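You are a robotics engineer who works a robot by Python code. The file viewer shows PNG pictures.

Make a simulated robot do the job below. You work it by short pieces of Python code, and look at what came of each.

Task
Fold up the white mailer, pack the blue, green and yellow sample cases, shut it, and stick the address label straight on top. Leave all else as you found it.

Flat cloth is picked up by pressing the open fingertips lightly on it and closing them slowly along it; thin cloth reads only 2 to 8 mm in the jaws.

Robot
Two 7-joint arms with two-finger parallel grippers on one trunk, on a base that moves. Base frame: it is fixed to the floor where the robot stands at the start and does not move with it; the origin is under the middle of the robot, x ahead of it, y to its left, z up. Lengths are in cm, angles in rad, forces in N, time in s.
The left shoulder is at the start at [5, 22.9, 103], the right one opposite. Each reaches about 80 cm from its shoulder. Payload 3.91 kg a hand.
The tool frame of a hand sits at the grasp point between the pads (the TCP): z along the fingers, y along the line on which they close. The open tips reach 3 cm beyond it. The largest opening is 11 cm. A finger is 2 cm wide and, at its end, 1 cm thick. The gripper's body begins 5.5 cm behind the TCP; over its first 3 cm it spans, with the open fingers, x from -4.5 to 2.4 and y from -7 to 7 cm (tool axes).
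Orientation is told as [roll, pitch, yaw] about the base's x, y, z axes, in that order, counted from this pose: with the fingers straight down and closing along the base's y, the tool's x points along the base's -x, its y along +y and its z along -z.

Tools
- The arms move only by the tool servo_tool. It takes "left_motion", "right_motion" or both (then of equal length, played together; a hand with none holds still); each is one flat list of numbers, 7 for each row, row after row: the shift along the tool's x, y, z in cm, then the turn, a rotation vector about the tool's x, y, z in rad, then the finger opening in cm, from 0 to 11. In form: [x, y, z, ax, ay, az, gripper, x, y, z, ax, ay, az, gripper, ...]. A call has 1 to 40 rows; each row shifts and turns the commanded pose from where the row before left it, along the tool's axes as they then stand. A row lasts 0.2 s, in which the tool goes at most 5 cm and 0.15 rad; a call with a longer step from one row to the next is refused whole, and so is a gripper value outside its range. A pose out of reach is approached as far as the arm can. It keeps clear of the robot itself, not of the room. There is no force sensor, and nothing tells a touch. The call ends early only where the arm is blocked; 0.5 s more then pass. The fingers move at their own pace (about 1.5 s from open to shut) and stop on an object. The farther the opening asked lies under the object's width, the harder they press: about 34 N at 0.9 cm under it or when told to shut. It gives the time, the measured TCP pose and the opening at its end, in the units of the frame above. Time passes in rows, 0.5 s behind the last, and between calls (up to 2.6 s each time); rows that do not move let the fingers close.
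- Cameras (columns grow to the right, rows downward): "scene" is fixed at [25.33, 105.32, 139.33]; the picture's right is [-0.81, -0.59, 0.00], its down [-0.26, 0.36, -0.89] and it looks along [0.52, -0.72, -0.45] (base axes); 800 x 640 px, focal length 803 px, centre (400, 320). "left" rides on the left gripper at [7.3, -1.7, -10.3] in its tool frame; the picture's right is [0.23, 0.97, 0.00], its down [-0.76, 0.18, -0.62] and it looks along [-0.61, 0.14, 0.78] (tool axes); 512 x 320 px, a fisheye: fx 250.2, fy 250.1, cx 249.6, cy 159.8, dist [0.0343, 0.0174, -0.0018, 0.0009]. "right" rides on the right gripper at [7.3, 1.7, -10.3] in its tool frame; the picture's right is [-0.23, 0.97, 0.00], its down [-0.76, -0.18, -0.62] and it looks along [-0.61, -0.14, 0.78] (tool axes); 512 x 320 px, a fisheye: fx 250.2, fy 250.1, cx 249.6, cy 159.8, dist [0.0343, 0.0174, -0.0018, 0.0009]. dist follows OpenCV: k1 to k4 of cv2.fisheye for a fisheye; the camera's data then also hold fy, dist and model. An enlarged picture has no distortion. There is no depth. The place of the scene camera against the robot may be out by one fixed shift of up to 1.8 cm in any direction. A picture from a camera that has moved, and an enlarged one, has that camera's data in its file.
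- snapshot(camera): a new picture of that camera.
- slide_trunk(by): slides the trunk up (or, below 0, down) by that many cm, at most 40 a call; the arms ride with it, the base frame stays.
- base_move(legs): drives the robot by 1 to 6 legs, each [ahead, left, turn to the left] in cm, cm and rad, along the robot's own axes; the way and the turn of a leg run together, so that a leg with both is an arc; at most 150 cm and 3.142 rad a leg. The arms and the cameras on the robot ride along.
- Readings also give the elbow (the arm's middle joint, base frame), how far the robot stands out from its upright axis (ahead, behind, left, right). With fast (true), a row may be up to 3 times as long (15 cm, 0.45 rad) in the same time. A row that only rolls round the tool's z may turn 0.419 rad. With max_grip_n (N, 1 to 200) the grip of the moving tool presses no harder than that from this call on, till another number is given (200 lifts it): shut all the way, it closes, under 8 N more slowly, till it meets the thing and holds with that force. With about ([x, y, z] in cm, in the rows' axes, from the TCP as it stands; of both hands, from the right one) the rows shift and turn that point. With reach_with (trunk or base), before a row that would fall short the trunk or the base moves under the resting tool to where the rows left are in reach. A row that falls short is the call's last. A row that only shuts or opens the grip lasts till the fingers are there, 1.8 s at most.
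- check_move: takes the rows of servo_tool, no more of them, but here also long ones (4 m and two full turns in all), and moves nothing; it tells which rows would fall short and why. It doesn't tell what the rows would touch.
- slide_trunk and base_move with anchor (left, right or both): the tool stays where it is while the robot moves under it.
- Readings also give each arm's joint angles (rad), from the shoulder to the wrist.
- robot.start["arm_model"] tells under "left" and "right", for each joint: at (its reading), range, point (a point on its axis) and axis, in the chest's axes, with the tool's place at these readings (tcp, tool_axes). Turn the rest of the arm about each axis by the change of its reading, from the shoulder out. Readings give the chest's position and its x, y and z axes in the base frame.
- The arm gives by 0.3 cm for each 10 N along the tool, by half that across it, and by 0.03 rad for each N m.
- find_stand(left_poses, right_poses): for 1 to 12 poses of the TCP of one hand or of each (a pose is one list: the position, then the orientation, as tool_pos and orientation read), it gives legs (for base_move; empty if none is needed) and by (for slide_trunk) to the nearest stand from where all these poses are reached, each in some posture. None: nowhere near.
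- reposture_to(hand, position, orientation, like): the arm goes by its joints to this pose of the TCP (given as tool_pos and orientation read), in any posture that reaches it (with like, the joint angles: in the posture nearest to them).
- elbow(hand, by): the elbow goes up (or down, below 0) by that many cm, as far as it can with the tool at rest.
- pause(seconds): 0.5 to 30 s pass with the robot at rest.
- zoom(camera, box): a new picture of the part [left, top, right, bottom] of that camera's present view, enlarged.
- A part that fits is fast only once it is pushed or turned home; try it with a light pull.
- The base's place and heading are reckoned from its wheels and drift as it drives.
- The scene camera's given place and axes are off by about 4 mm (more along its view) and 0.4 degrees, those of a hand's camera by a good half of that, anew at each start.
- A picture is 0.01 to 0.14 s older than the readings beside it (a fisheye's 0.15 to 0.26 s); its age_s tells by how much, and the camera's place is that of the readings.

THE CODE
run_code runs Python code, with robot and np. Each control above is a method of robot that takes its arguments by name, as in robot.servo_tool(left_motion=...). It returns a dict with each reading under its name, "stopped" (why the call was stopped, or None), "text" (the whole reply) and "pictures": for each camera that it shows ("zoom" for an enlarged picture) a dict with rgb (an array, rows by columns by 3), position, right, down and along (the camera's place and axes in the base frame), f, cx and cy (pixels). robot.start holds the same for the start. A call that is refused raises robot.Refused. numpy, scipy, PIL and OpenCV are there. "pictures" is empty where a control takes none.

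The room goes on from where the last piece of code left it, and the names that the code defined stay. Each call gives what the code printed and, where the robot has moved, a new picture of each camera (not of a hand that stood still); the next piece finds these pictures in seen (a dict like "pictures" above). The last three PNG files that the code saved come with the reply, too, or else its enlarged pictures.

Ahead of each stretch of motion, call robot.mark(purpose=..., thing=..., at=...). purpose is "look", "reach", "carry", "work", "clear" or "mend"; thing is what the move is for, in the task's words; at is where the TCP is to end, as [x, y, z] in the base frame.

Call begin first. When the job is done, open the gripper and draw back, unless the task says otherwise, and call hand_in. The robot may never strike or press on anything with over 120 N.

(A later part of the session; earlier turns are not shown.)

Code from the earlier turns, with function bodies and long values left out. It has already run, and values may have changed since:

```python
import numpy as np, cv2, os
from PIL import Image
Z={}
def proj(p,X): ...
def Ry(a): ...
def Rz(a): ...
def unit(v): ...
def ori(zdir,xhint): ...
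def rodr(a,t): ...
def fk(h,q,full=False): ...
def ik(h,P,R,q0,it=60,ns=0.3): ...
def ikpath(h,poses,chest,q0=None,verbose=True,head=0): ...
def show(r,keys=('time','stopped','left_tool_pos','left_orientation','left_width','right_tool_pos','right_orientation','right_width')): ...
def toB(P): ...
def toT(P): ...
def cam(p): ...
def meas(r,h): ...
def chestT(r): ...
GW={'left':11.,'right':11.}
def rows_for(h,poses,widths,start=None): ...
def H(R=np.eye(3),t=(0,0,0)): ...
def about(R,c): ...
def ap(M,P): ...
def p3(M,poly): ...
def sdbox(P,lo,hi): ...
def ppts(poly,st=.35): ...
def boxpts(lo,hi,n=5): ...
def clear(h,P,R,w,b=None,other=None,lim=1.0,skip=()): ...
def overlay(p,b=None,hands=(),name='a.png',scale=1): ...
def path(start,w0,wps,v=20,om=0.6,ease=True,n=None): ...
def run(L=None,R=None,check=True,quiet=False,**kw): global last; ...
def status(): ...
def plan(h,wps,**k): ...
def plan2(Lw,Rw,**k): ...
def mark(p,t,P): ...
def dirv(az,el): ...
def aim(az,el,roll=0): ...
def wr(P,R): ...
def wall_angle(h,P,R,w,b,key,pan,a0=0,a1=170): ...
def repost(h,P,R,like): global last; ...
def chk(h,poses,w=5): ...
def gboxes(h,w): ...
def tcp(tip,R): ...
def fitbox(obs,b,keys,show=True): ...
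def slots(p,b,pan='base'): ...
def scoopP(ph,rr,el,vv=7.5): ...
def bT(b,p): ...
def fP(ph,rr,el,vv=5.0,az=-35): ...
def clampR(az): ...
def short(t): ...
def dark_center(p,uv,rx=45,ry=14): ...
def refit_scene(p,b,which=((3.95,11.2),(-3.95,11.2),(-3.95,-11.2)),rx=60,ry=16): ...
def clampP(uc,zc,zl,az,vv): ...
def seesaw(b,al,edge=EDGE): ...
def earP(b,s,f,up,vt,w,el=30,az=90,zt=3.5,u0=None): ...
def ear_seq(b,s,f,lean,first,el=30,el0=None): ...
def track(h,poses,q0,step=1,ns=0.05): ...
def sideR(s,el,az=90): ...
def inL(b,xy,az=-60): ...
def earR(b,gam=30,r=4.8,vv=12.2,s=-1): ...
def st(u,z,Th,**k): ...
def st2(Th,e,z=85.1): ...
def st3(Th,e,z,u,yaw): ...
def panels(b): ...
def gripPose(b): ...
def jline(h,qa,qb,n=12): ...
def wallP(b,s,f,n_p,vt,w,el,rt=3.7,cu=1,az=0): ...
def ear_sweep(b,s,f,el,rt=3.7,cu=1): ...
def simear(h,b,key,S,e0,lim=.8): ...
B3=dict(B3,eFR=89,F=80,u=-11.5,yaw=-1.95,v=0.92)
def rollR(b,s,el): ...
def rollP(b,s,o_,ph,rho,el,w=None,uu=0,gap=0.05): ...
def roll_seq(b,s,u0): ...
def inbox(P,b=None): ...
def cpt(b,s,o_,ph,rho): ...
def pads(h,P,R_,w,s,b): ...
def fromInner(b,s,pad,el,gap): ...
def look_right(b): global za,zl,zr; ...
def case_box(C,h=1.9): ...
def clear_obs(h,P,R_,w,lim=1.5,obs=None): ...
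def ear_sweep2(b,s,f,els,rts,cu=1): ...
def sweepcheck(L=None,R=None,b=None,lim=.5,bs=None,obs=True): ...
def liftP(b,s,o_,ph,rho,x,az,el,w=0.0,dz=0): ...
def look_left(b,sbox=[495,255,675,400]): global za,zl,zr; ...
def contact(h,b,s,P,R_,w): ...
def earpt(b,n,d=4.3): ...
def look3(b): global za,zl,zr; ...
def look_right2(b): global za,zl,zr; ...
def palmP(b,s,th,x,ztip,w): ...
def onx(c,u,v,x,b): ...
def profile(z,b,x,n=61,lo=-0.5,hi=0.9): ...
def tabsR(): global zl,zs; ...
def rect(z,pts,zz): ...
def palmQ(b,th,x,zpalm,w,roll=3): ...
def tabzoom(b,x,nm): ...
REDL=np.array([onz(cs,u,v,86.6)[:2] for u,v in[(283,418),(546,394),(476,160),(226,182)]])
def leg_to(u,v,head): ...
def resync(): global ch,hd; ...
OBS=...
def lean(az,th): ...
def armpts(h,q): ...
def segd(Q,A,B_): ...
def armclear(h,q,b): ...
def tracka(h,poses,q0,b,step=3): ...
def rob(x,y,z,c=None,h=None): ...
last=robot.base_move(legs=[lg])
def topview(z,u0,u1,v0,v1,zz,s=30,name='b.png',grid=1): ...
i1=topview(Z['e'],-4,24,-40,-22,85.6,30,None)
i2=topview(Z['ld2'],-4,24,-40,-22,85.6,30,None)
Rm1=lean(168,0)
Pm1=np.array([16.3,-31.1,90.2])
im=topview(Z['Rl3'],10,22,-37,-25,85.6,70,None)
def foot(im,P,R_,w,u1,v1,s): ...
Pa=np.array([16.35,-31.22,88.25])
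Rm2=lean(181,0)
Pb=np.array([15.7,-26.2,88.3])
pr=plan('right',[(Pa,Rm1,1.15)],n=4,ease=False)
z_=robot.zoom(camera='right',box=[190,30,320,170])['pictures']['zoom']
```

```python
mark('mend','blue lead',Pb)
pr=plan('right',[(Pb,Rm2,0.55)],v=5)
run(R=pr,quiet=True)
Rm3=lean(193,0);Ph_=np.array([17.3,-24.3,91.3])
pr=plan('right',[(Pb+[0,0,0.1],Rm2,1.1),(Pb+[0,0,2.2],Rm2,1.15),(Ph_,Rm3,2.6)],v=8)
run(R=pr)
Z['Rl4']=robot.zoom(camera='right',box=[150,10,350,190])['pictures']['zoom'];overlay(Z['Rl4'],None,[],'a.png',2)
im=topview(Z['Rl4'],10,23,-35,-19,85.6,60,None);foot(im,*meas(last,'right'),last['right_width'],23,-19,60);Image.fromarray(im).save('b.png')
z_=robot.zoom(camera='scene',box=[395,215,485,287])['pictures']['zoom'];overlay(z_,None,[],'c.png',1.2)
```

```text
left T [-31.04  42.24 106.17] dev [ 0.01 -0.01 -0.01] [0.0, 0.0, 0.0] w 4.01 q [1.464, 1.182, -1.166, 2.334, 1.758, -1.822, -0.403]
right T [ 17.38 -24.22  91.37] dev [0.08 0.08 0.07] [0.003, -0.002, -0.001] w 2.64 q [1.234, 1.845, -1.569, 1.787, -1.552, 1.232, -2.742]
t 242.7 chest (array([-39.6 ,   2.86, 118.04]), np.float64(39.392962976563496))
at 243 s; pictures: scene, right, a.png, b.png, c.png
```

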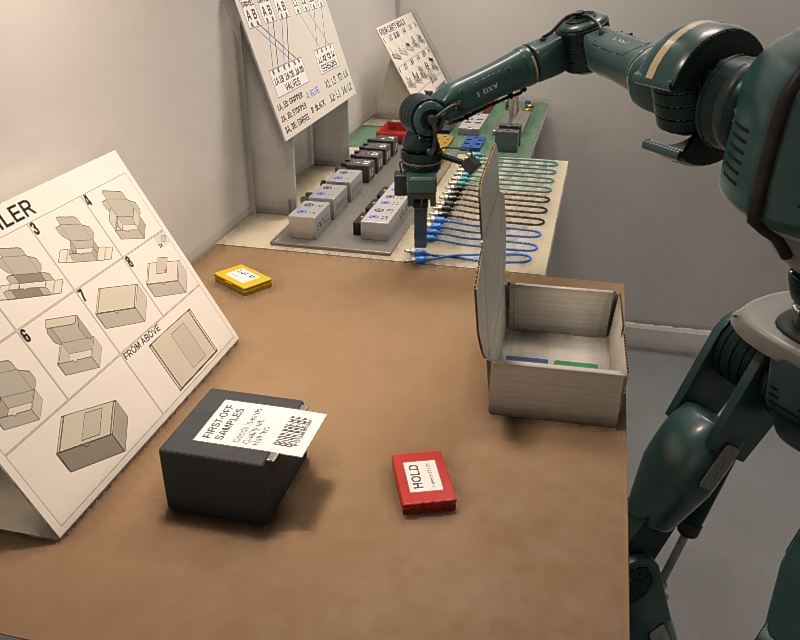

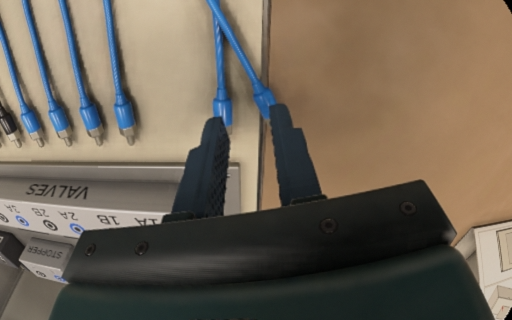

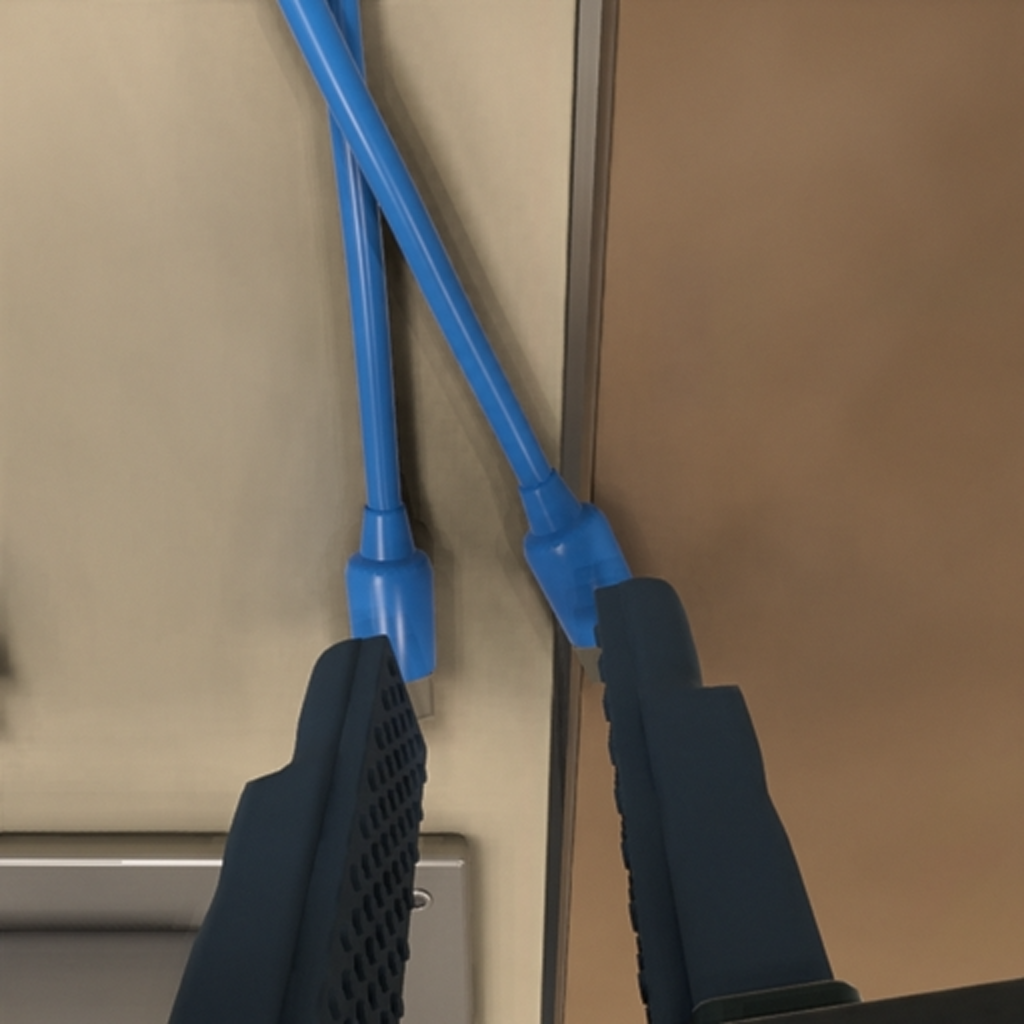

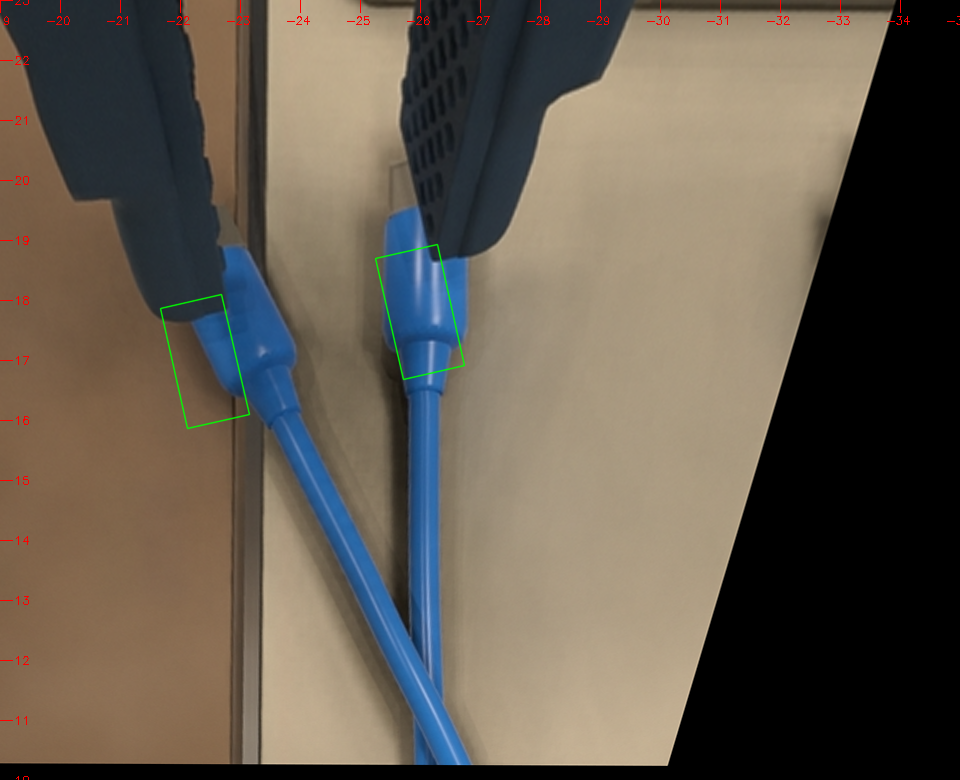

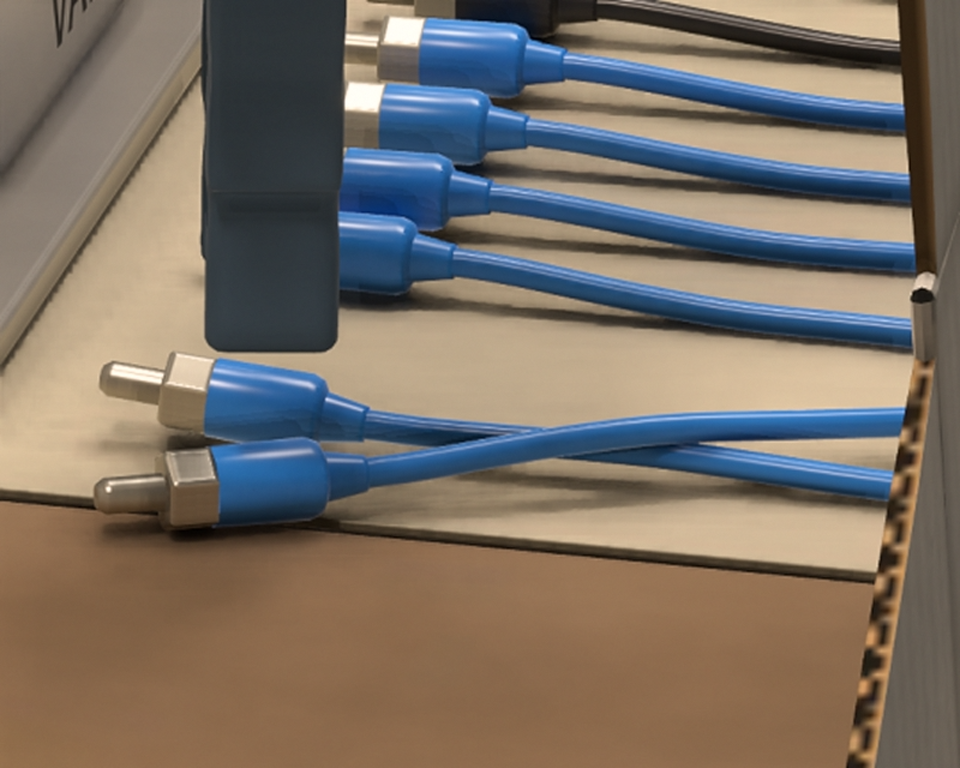

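```python
Rm4=lean(203,0);Pc=np.array([17.72,-22.71,88.3]);Rm5=lean(179.5,0);Pd_=np.array([18.2,-29.85,88.3])
pr=plan('right',[(Pc+[0,0,2],Rm4,1.95),(Pc,Rm4,1.95)],v=7)
pc=path((Pc,Rm4),0,[(Pc+[-0.1,-0.6,2.0],lean(200,0),0),(Pd_+[-0.1,1.2,2.0],lean(182,0),0),(Pd_,Rm5,0)],v=8)
print(short(chk('right',pr[0]+pc[0],2)))
mark('mend','blue lead',Pd_)
run(R=pr,quiet=True)
run(R=([(Pc,Rm4)],[0]),max_grip_n=10,quiet=True);print(last['right_width']);assert 1.0<last['right_width']<1.7
run(R=pc)
z_=robot.zoom(camera='right',box=[130,0,370,200])['pictures']['zoom'];overlay(z_,None,[],'a.png',1.8)
```

```text
ok
1.35
left T [-31.04  42.24 106.17] dev [ 0.01 -0.01 -0.01] [-0.001, -0.001, 0.002] w 4.01 q [1.456, 1.185, -1.173, 2.337, 1.744, -1.812, -0.405]
right T [ 18.29 -29.73  88.4 ] dev [0.09 0.12 0.1 ] [-0.002, 0.0, 0.004] w 1.35 q [1.288, 1.855, -1.735, 1.627, -1.511, 1.133, -2.698]
t 247.2 chest (array([-39.73,   2.84, 118.4 ]), np.float64(39.392962976563496))
at 247 s; pictures: scene, right, a.png
```

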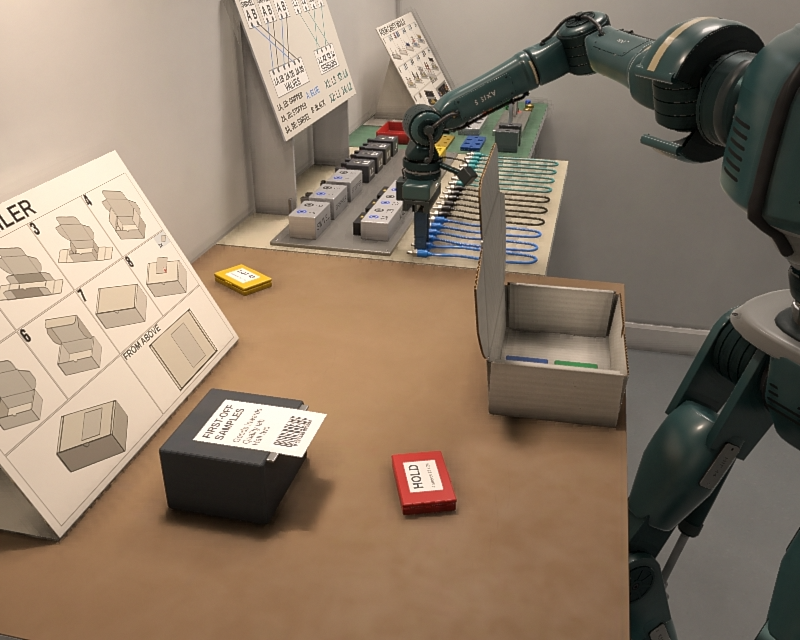

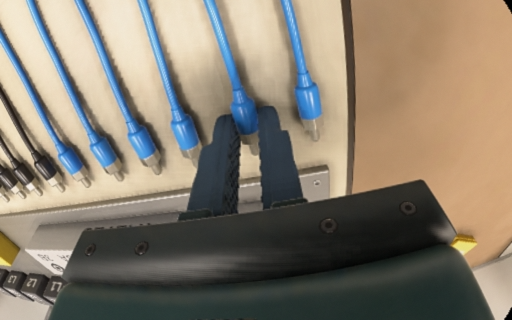

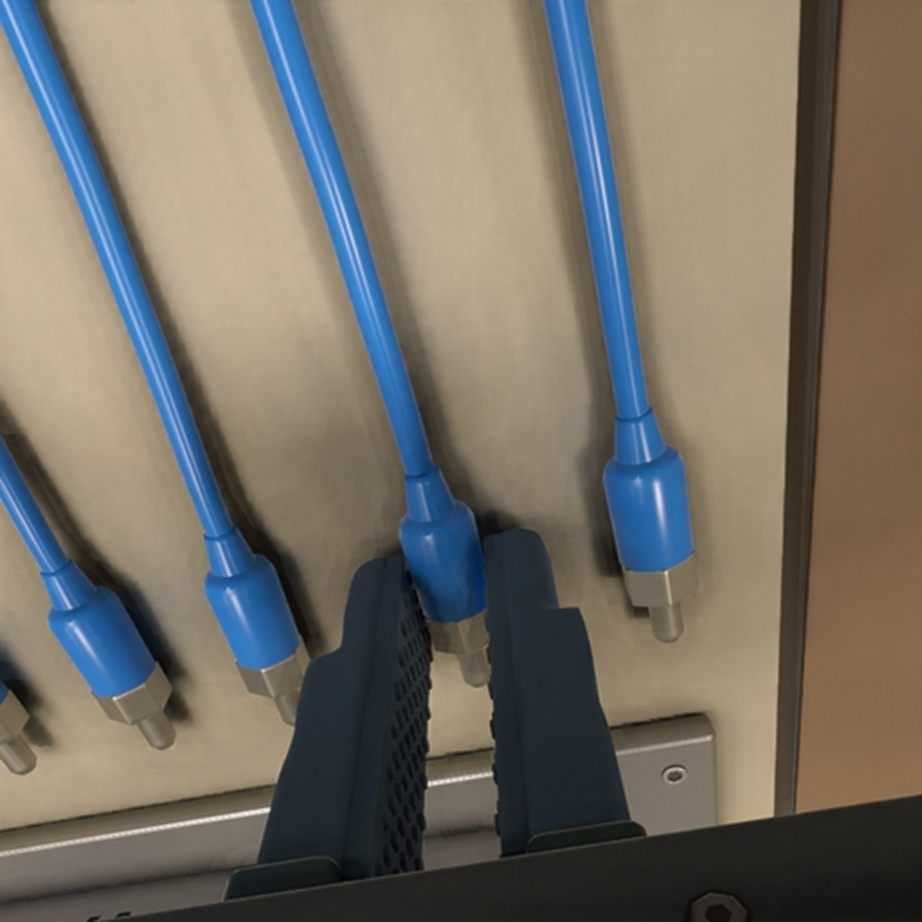

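```python
ch,hd=chestT(last)
B3.update(u=-7.9,v=9.2);b=dict(B3)
Ry_=lean(149,28);Pyh=tcp([41.5,-7.2,90.5],Ry_)
Rw=[(Pd_+[0,0,2.5],Rm5,2.0),(Pd_+[1,3,6],lean(175,4),4),(np.array([30,-16,96]),lean(160,18),7),(Pyh,Ry_,8.5)]
pr=path((Pd_,Rm5),2.0,Rw,v=22);sweepcheck(None,pr,b,lim=2)
_=tracka('right',pr[0]+[(tcp([43.4,-7,85.75],Ry_),Ry_)],np.array(last['right_joint angles']),b,2)
print(short(chk('right',pr[0]+[(tcp([43.4,-7,85.75],Ry_),Ry_)],8)))
```

```text
0 [ 18. -30.  90.] [ 1.29  1.88 -1.69  1.64 -1.51  1.18 -2.7 ] 0.0 elb [ -8. -40. 120.] [20.9 30.4 23.1 23.4]
2 [ 19. -27.  94.] [ 1.31  1.89 -1.56  1.74 -1.57  1.27 -2.51] 0.0 elb [ -8. -40. 121.] [20.9 30.8 22.  22. ]
4 [ 24. -21.  96.] [ 1.3   1.72 -1.47  1.72 -1.73  1.28 -2.19] 0.0 elb [ -4. -37. 119.] [20.  27.1 19.5 20.1]
6 [ 31. -15.  96.] [ 1.32  1.46 -1.43  1.53 -1.9   1.33 -1.96] 0.0 elb [  2. -32. 117.] [17.1 21.  17.7 21.2]
8 [37. -9. 95.] [ 1.34  1.17 -1.45  1.24 -2.05  1.33 -1.84] 0.0 elb [  7. -25. 115.] [12.6 14.4 14.9 23.3]
10 [40. -6. 93.] [ 1.35  0.99 -1.48  1.   -2.1   1.28 -1.8 ] 0.0 elb [  9. -19. 114.] [ 9.4 10.4 12.3 25.6]
11 [42. -6. 88.] [ 1.28  0.86 -1.5   0.74 -2.07  1.14 -1.88] 0.0 elb [  9. -16. 112.] [ 6.3  6.9  9.1 27.8]
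ok
at 247 s; pictures: scene
```

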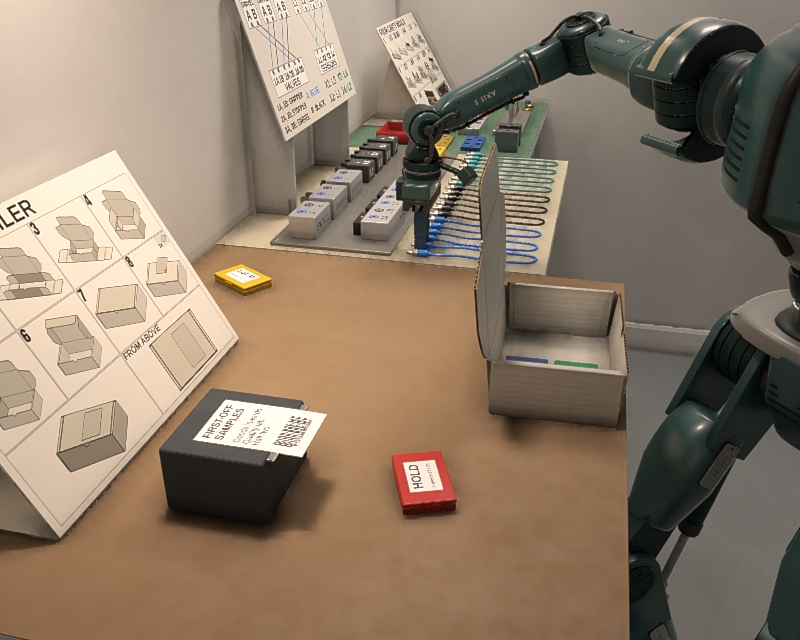

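```python
mark('clear','blue lead',Rw[0][0])
run(R=([(Pd_,Rm5)],[2.0]),quiet=True)
mark('reach','yellow sample case',Pyh)
pr=plan('right',Rw,v=20)
run(R=pr)
print('elbow',toT(last['right_elbow']),armclear('right',np.array(last['right_joint angles']),b))
Z['Ry']=robot.zoom(camera='right',box=[150,0,370,200])['pictures']['zoom'];overlay(Z['Ry'],None,[],'a.png',1.8)
Z['ld3']=robot.zoom(camera='scene',box=[395,200,535,312])['pictures']['zoom']
i1=topview(Z['e'],-4,24,-40,-22,85.6,30,None);i2=topview(Z['ld3'],-4,24,-40,-22,85.6,30,None);Image.fromarray(np.hstack([i1,i2])).save('c.png')
```

```text
left T [-31.03  42.23 106.17] dev [ 0.01 -0.02 -0.01] [0.001, 0.001, -0.0] w 4.01 q [1.459, 1.183, -1.169, 2.335, 1.749, -1.817, -0.403]
right T [40.34 -6.2  93.43] dev [0.05 0.28 0.28] [-0.003, 0.0, -0.001] w 8.53 q [1.374, 0.988, -1.513, 1.004, -2.086, 1.288, -1.792]
t 250.7 chest (array([-39.56,   2.86, 118.27]), np.float64(39.392962976563496))
elbow [  8.69 -19.38 114.48] [ 9.5 10.6 12.5 25.4]
at 251 s; pictures: scene, right, a.png, c.png
```

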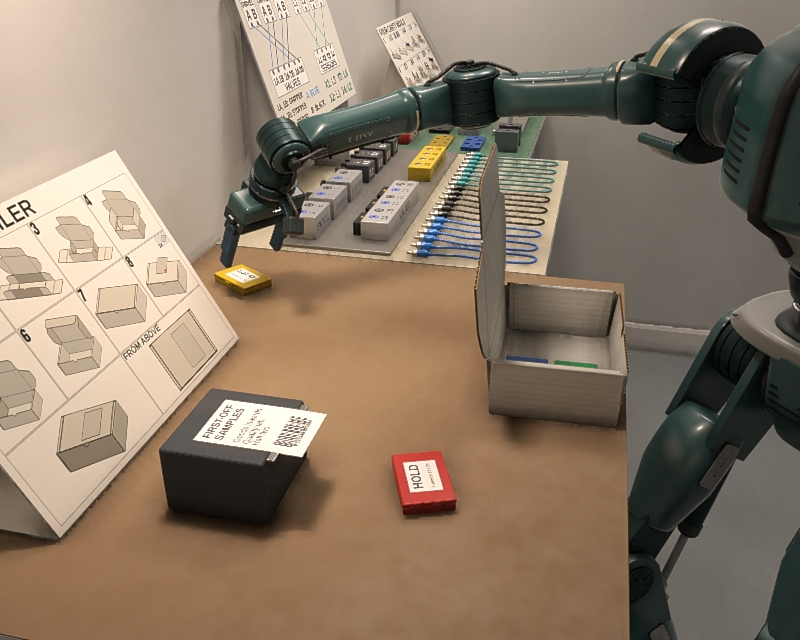

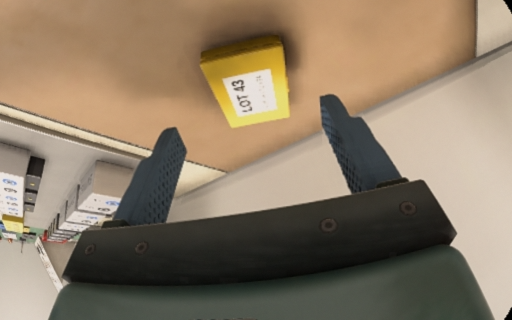

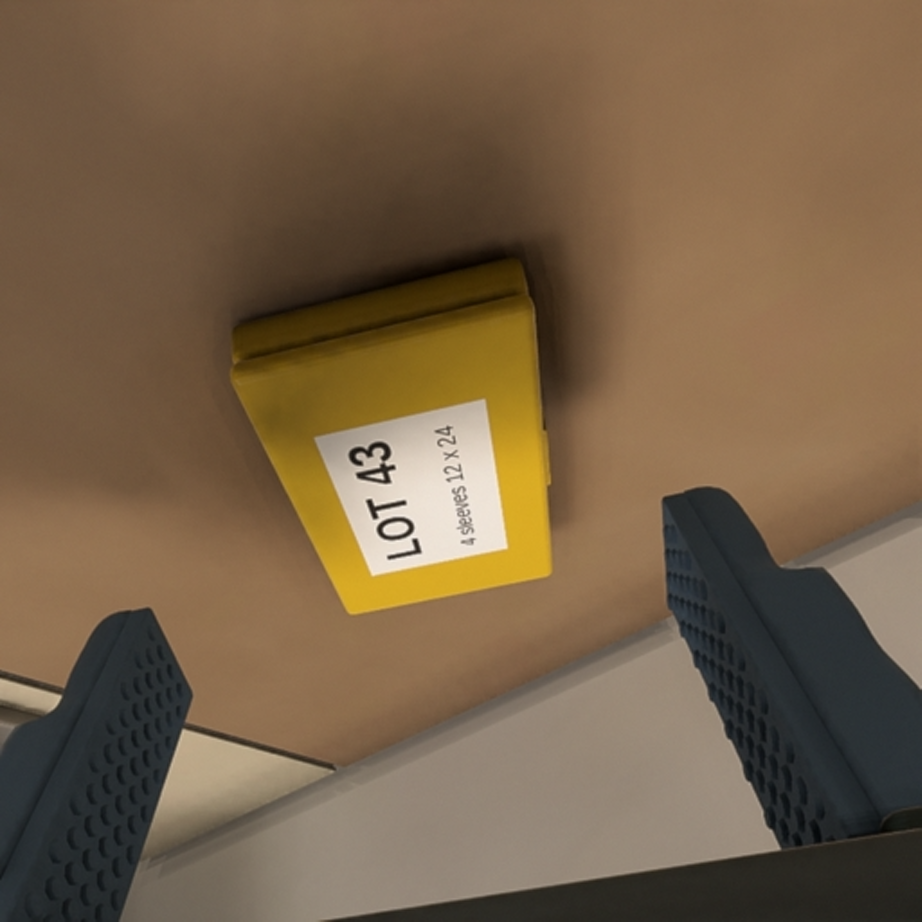

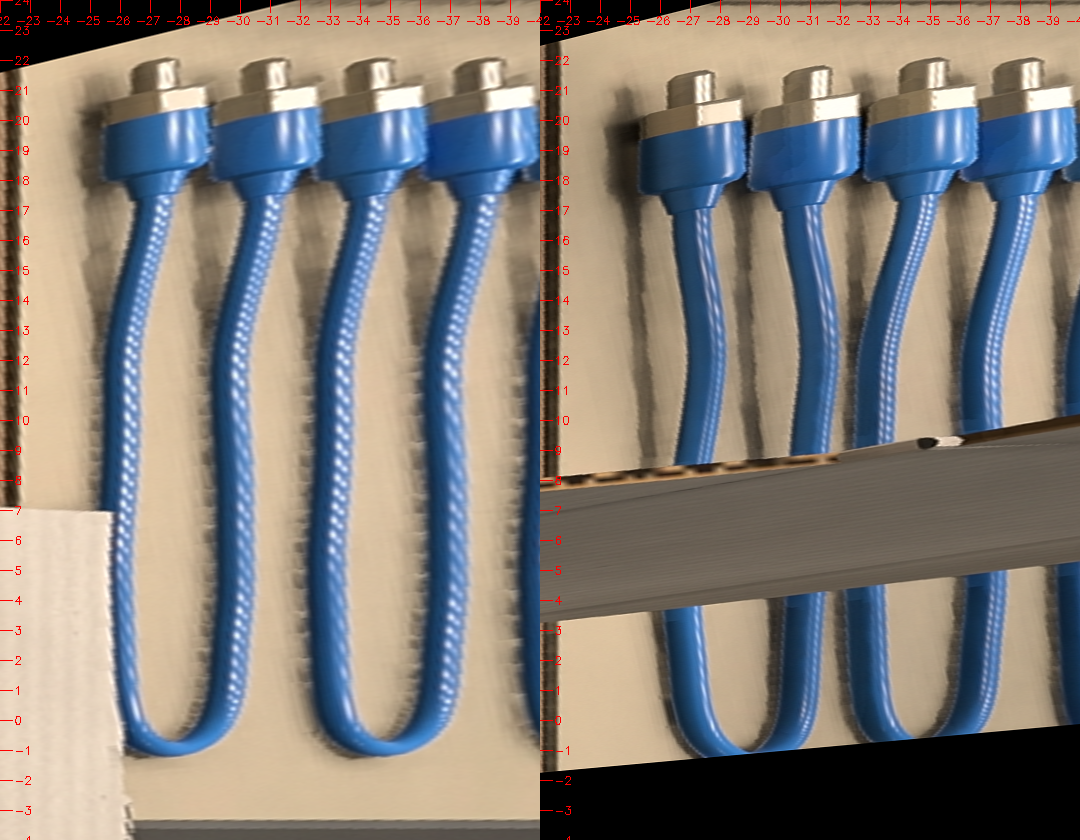

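```python
k=1.8;cy_,l1,l2,a1,a2=rect(Z['Ry'],[(u/k,v/k) for u,v in[(372,575),(314,437),(485,399),(507,549)]],86.6);print(cy_,l1,l2,a1,a2)
Ry_=lean(a1,28);tipY=np.array([*cy_,85.75])+0.5*dirv(a1,0)-[0.05,0.15,0.15];Pg=tcp(tipY,Ry_)
pr=plan('right',[(Pg-2.5*Ry_[:,2],Ry_,8.2),(Pg,Ry_,8.0)],v=12);print(np.round(Pg,2),short(chk('right',pr[0],8)))
mark('reach','yellow sample case',Pg)
run(R=pr)
z_=robot.zoom(camera='right',box=[150,20,370,200])['pictures']['zoom'];overlay(z_,None,[],'a.png',1.6);Z['Ry2']=z_
z_=robot.zoom(camera='scene',box=[200,235,300,315])['pictures']['zoom'];overlay(z_,None,[],'b.png')
```

```text
[44.03 -8.58] 5.16288466520023 3.4771353170129764 148.01187440903757 57.90506426998091
[42.36 -7.72 88.25] ok
left T [-31.05  42.25 106.17] dev [ 0.    0.   -0.01] [-0.002, -0.0, 0.002] w 4.01 q [1.459, 1.183, -1.169, 2.335, 1.749, -1.817, -0.403]
right T [42.3  -7.5  88.21] dev [-0.06  0.21 -0.04] [-0.0, -0.005, -0.002] w 8.17 q [1.283, 0.887, -1.513, 0.761, -2.061, 1.138, -1.861]
t 252.6 chest (array([-39.57,   2.86, 118.27]), np.float64(39.392962976563496))
at 253 s; pictures: scene, right, a.png, b.png
```

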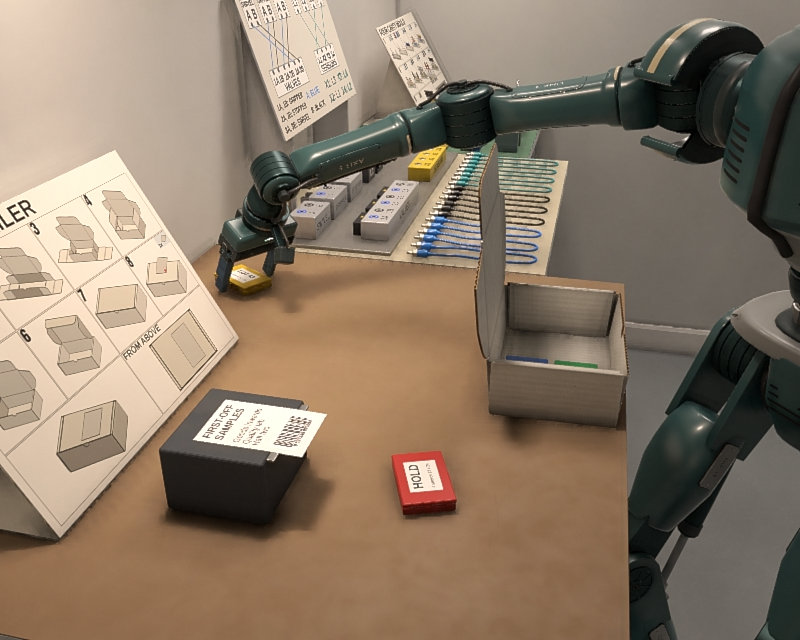

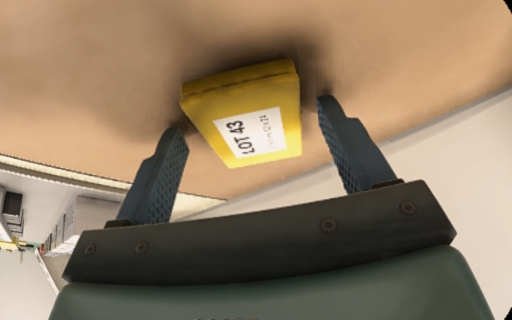

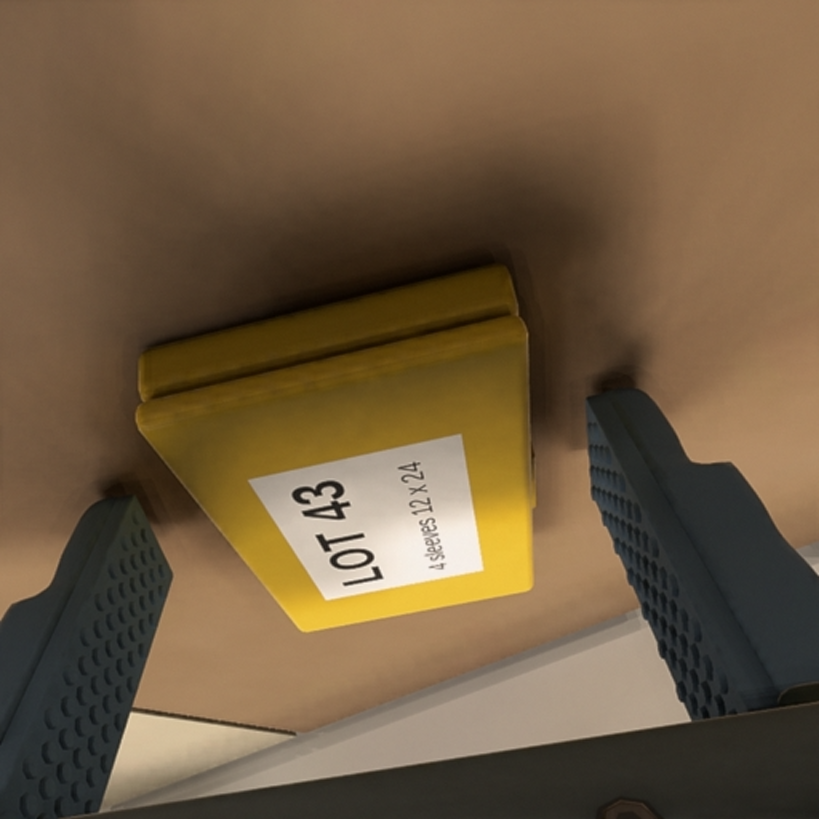

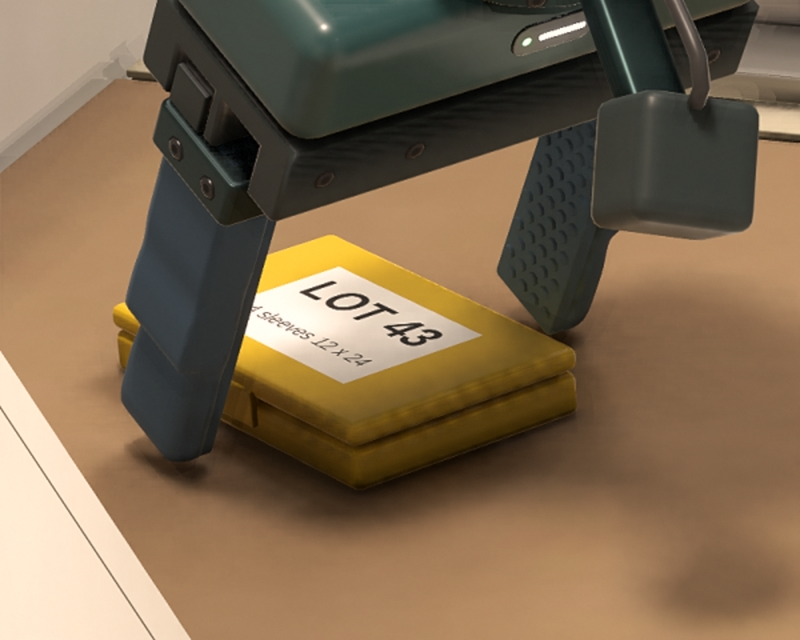

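```python
import inspect
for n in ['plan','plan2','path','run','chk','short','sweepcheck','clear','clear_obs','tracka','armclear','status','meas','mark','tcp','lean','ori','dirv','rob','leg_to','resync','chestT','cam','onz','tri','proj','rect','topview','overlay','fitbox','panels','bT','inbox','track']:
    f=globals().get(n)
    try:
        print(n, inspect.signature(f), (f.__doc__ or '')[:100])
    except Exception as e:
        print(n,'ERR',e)
print(B3); print(OBS); print(REDL)
status()
```

```text
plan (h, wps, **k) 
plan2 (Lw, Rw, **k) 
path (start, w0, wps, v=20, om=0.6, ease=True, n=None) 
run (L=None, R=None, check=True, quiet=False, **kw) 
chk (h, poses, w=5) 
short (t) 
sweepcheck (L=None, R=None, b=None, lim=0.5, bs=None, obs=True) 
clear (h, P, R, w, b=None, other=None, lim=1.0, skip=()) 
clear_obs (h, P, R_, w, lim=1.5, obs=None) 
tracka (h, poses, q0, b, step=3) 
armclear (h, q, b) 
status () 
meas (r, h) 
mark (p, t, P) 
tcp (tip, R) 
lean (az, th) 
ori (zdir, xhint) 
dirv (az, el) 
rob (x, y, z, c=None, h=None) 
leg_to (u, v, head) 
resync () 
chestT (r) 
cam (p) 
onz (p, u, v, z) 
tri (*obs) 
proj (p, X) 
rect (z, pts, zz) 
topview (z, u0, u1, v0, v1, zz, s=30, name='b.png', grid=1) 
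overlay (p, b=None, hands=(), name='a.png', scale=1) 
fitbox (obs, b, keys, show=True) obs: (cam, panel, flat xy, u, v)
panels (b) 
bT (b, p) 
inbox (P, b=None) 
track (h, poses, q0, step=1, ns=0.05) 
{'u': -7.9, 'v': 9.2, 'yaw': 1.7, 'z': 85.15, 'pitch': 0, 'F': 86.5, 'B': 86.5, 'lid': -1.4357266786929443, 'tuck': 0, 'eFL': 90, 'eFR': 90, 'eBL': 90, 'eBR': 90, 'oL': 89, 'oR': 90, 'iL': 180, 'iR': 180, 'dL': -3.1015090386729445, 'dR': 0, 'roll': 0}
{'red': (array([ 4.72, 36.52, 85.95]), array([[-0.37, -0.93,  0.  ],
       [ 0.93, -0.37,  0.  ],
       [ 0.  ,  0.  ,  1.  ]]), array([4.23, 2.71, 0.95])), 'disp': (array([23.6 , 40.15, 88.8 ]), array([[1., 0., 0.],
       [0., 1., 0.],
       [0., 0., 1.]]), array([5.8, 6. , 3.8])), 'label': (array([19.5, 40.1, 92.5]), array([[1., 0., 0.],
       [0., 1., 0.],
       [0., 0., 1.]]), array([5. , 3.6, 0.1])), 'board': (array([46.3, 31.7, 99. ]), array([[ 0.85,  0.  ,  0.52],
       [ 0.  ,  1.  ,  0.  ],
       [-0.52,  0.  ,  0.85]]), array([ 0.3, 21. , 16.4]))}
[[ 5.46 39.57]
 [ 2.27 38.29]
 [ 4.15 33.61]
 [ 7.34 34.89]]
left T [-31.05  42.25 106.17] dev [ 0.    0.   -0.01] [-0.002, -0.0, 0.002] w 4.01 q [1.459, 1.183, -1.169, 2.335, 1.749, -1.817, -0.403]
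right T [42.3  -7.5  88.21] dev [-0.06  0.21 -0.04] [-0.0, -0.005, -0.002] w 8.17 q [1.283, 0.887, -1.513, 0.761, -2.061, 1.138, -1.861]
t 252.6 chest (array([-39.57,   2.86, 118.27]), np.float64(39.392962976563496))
at 253 s; pictures: none, as the robot has not moved
```

```python
from PIL import Image
r=robot.snapshot(camera='right'); p=r['pictures']['right']; Image.fromarray(p['rgb']).resize((1024,640)).save('a.png')
r=robot.snapshot(camera='scene'); p=r['pictures']['scene']; Image.fromarray(p['rgb']).save('b.png')
```

```text
at 253 s; pictures: a.png, b.png
```

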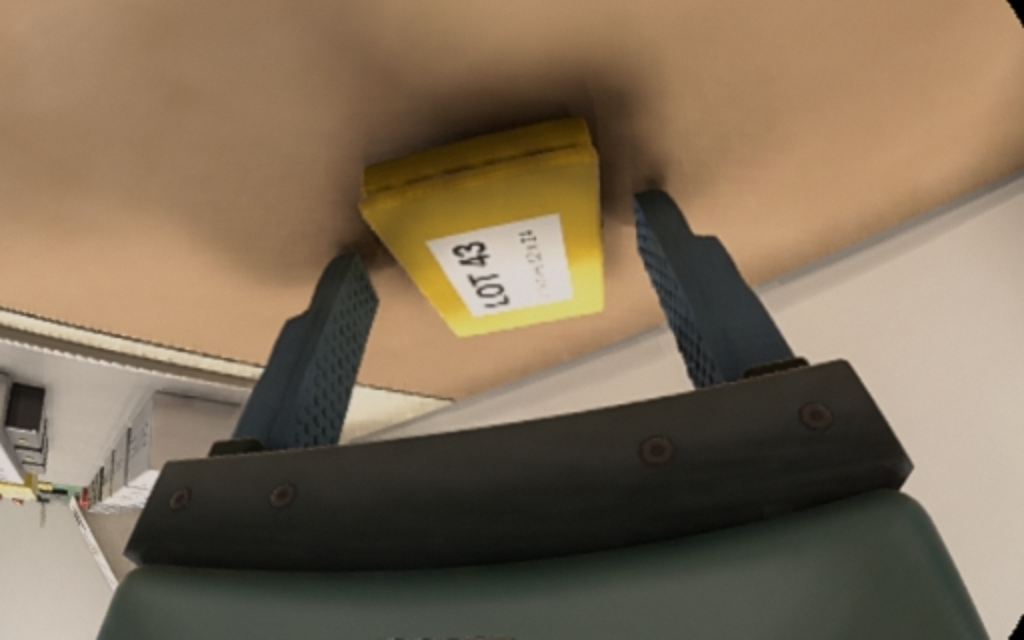

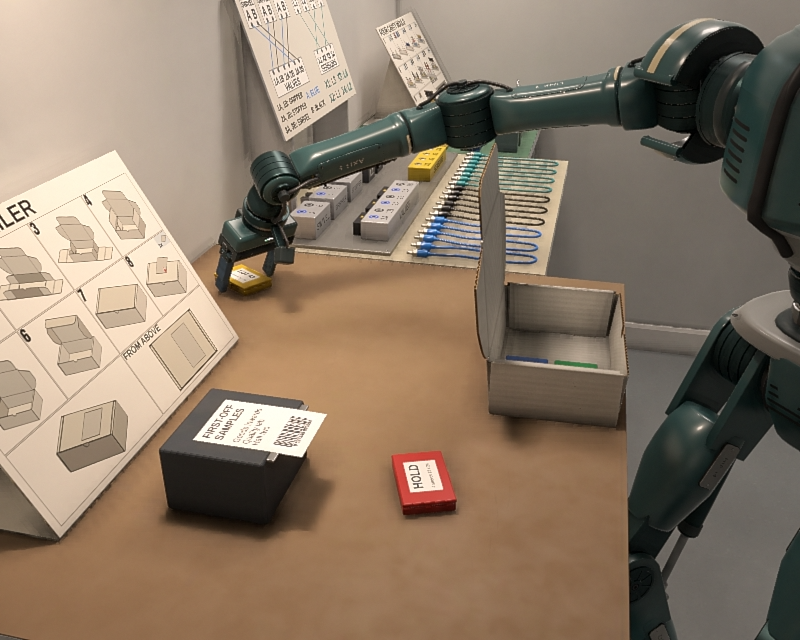

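```python
Rp=lean(181.7,28)
Pc=np.array([13,-18,99.])
Rr=path((Pg,Ry_),0,[(Pg+[-.6,0,3.5],Ry_,0),(np.array([30,-13,97.]),lean(162,28),0),(Pc,Rp,0)],v=22)
q=tracka('right',Rr[0],last['right_joint angles'],B3,step=3)
sweepcheck(R=(Rr[0],[5.5]*len(Rr[0])),b=B3,lim=2)
print(short(chk('right',Rr[0])))
# anchored base move simulation
ch0,hd0=ch.copy(),hd
for f in np.linspace(0,1,9)[1:]:
    ch=ch0+(np.array([-50,9,ch0[2]])-ch0)*f;hd=hd0*(1-f)
    q=tracka('right',[(Pc,Rp)],q,B3)
Pd=tcp(bT(B3,(1.3,-5.2,86.0)),Rp)
R2=path((Pc,Rp),0,[(np.array([-6,-15,101.]),Rp,0),(Pd+[-1.5,-2,11],Rp,0),(Pd+[0,0,3],Rp,0),(Pd,Rp,0)])
q=tracka('right',R2[0],q,B3)
ch,hd=ch0,hd0
sweepcheck(R=(R2[0],[6.4]*len(R2[0])),b=B3,lim=1.5)
print(robot.start['arm_model']['right'].keys() if isinstance(robot.start['arm_model']['right'],dict) else robot.start['arm_model']['right'])
```

```text
0 [42. -8. 90.] [ 1.31  0.91 -1.52  0.78 -2.05  1.17 -1.87] 0.0 elb [  9. -17. 113.] [ 7.5  8.2 10.3 27.9]
3 [ 36. -10.  96.] [ 1.4   1.27 -1.53  1.39 -2.08  1.29 -1.82] 0.0 elb [  6. -27. 117.] [14.3 16.8 15.7 21.1]
6 [ 25. -15.  98.] [ 1.39  1.68 -1.52  1.96 -2.07  1.27 -1.87] 0.0 elb [ -3. -36. 119.] [19.6 26.  13.8 13.8]
9 [ 14. -18.  99.] [ 1.36  2.04 -1.53  2.34 -2.05  1.15 -2.02] 0.0 elb [-12. -41. 121.] [20.9 33.6 11.5 11.3]
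10 [ 13. -18.  99.] [ 1.35  2.09 -1.53  2.38 -2.05  1.12 -2.05] 0.0 elb [-14. -42. 122.] [20.9 34.6 11.6 11.4]
0 right [42.2 -7.7 89.8] [(1.63, 'tip+', 'TABLE'), (1.63, 'tip-', 'TABLE')]
ok
0 [ 13. -18.  99.] [ 1.34  1.92 -1.49  2.29 -2.04  1.15 -2.06] 0.0 elb [-14. -42. 121.] [23.5 34.4 11.6 11.4]
0 [ 13. -18.  99.] [ 1.34  1.75 -1.46  2.2  -2.03  1.18 -2.1 ] 0.0 elb [-14. -42. 119.] [25.9 34.  11.6 11.4]
0 [ 13. -18.  99.] [ 1.34  1.59 -1.44  2.09 -2.02  1.2  -2.14] 0.0 elb [-15. -41. 118.] [27.8 33.5 11.6 11.4]
0 [ 13. -18.  99.] [ 1.35  1.42 -1.42  1.98 -2.02  1.22 -2.2 ] 0.0 elb [-16. -40. 117.] [29.5 32.9 11.6 11.4]
0 [ 13. -18.  99.] [ 1.37  1.26 -1.42  1.85 -2.01  1.22 -2.26] 0.0 elb [-17. -39. 116.] [30.7 32.3 11.6 11.4]
0 [ 13. -18.  99.] [ 1.39  1.1  -1.42  1.71 -2.    1.22 -2.33] 0.0 elb [-19. -38. 116.] [31.5 31.7 11.6 11.4]
0 [ 13. -18.  99.] [ 1.42  0.94 -1.43  1.56 -1.98  1.21 -2.41] 0.0 elb [-20. -36. 116.] [31.7 31.  11.6 11.4]
0 [ 13. -18.  99.] [ 1.44  0.77 -1.45  1.39 -1.95  1.18 -2.5 ] 0.0 elb [-22. -34. 116.] [31.2 30.2 11.6 11.4]
0 [ 11. -18.  99.] [ 1.45  0.82 -1.46  1.49 -1.96  1.2  -2.45] 0.0 elb [-23. -35. 116.] [32.8 31.8 11.6 11.4]
3 [ -1. -17. 101.] [ 1.47  1.08 -1.48  2.03 -2.01  1.3  -2.17] 0.0 elb [-29. -40. 117.] [39.3 39.7 15.4 15.2]
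6 [ -7. -13. 101.] [ 1.48  1.1  -1.5   2.28 -2.06  1.4  -1.96] 0.0 elb [-29. -41. 117.] [39.6 40.2 18.2 18. ]
9 [ -9.  -0. 100.] [ 1.51  0.64 -1.56  2.25 -2.12  1.58 -1.57] 0.0 elb [-19. -31. 117.] [27.8 26.8 15.9 15.7]
12 [-8.  4. 93.] [ 1.42  0.47 -1.73  2.08 -2.29  1.47 -1.48] 0.0 elb [-17. -26. 114.] [22.1 21.1 13.8 13.6]
14 [-8.  4. 89.] [ 1.37  0.45 -1.81  2.02 -2.38  1.4  -1.45] 0.0 elb [-17. -26. 112.] [21.3 20.3 13.4 13.2]
12 right [-7.9  4.  92.7] [(0.81, 'fin-', 'iR'), (0.81, 'fin-', 'rR'), (1.36, 'tip-', 'iR'), (1.36, 'tip-', 'rR')]
13 right [-7.9  4.  89.9] [(0.85, 'fin-', 'iR'), (0.85, 'fin-', 'rR'), (0.97, 'blk-', 'rR'), (0.98, 'blk-', 'iR')]
14 right [-7.9  4.  88.6] [(0.05, 'body', 'iR'), (0.05, 'body', 'rR'), (0.22, 'tip+', 'base'), (0.22, 'tip-', 'base')]
dict_keys(['at', 'range', 'point', 'axis', 'slides', 'tcp', 'tool_axes'])
at 253 s; pictures: scene
```

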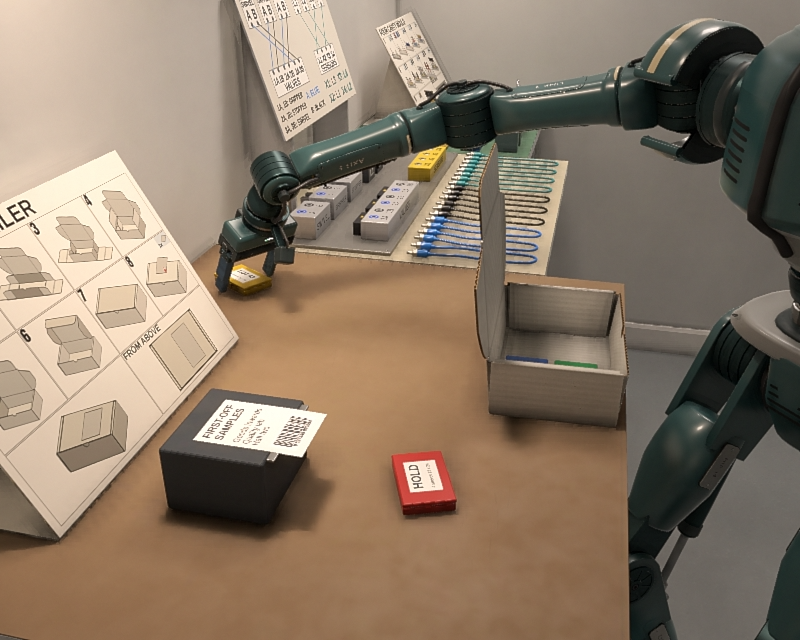

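```python
print(robot.start['arm_model']['right']['range'])
mark('reach','yellow sample case',Pg)
run(R=([(Pg,Ry_)],[0]),max_grip_n=22)
w=last['right_width']
assert 5.0<w<5.9,w
GW['right']=0
Pc=np.array([12,-18,99.])
Rr=path((Pg,Ry_),0,[(Pg+[-.6,0,3.5],Ry_,0),(np.array([30,-13,97.]),lean(162,28),0),(Pc,Rp,0)],v=22)
mark('carry','yellow sample case',Pc)
run(R=Rr)
```

```text
[[-1.15192, 2.96706], [-0.40143, 2.56563], [-2.56563, 2.56563], [0.03491, 2.51327], [-2.86234, 2.86234], [-2.00713, 2.00713], [-3.00197, 3.00197]]
left T [-31.04  42.24 106.17] dev [ 0.01 -0.01 -0.01] [0.001, 0.002, 0.003] w 4.01 q [1.459, 1.183, -1.169, 2.335, 1.749, -1.817, -0.403]
right T [42.3  -7.49 88.23] dev [-0.06  0.22 -0.02] [0.0, -0.008, -0.001] w 5.49 q [1.283, 0.887, -1.513, 0.763, -2.061, 1.138, -1.859]
t 254.1 chest (array([-39.57,   2.86, 118.27]), np.float64(39.392962976563496))
left T [-31.06  42.23 106.16] dev [-0.01 -0.02 -0.02] [-0.002, 0.002, 0.003] w 4.01 q [1.457, 1.185, -1.171, 2.337, 1.745, -1.813, -0.405]
right T [ 12.07 -17.89  99.05] dev [0.07 0.11 0.05] [0.001, -0.001, 0.002] w 5.46 q [1.363, 2.108, -1.546, 2.416, -2.058, 1.134, -2.037]
t 256.8 chest (array([-39.55,   2.78, 118.42]), np.float64(39.392962976563496))
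at 257 s; pictures: scene, right
```

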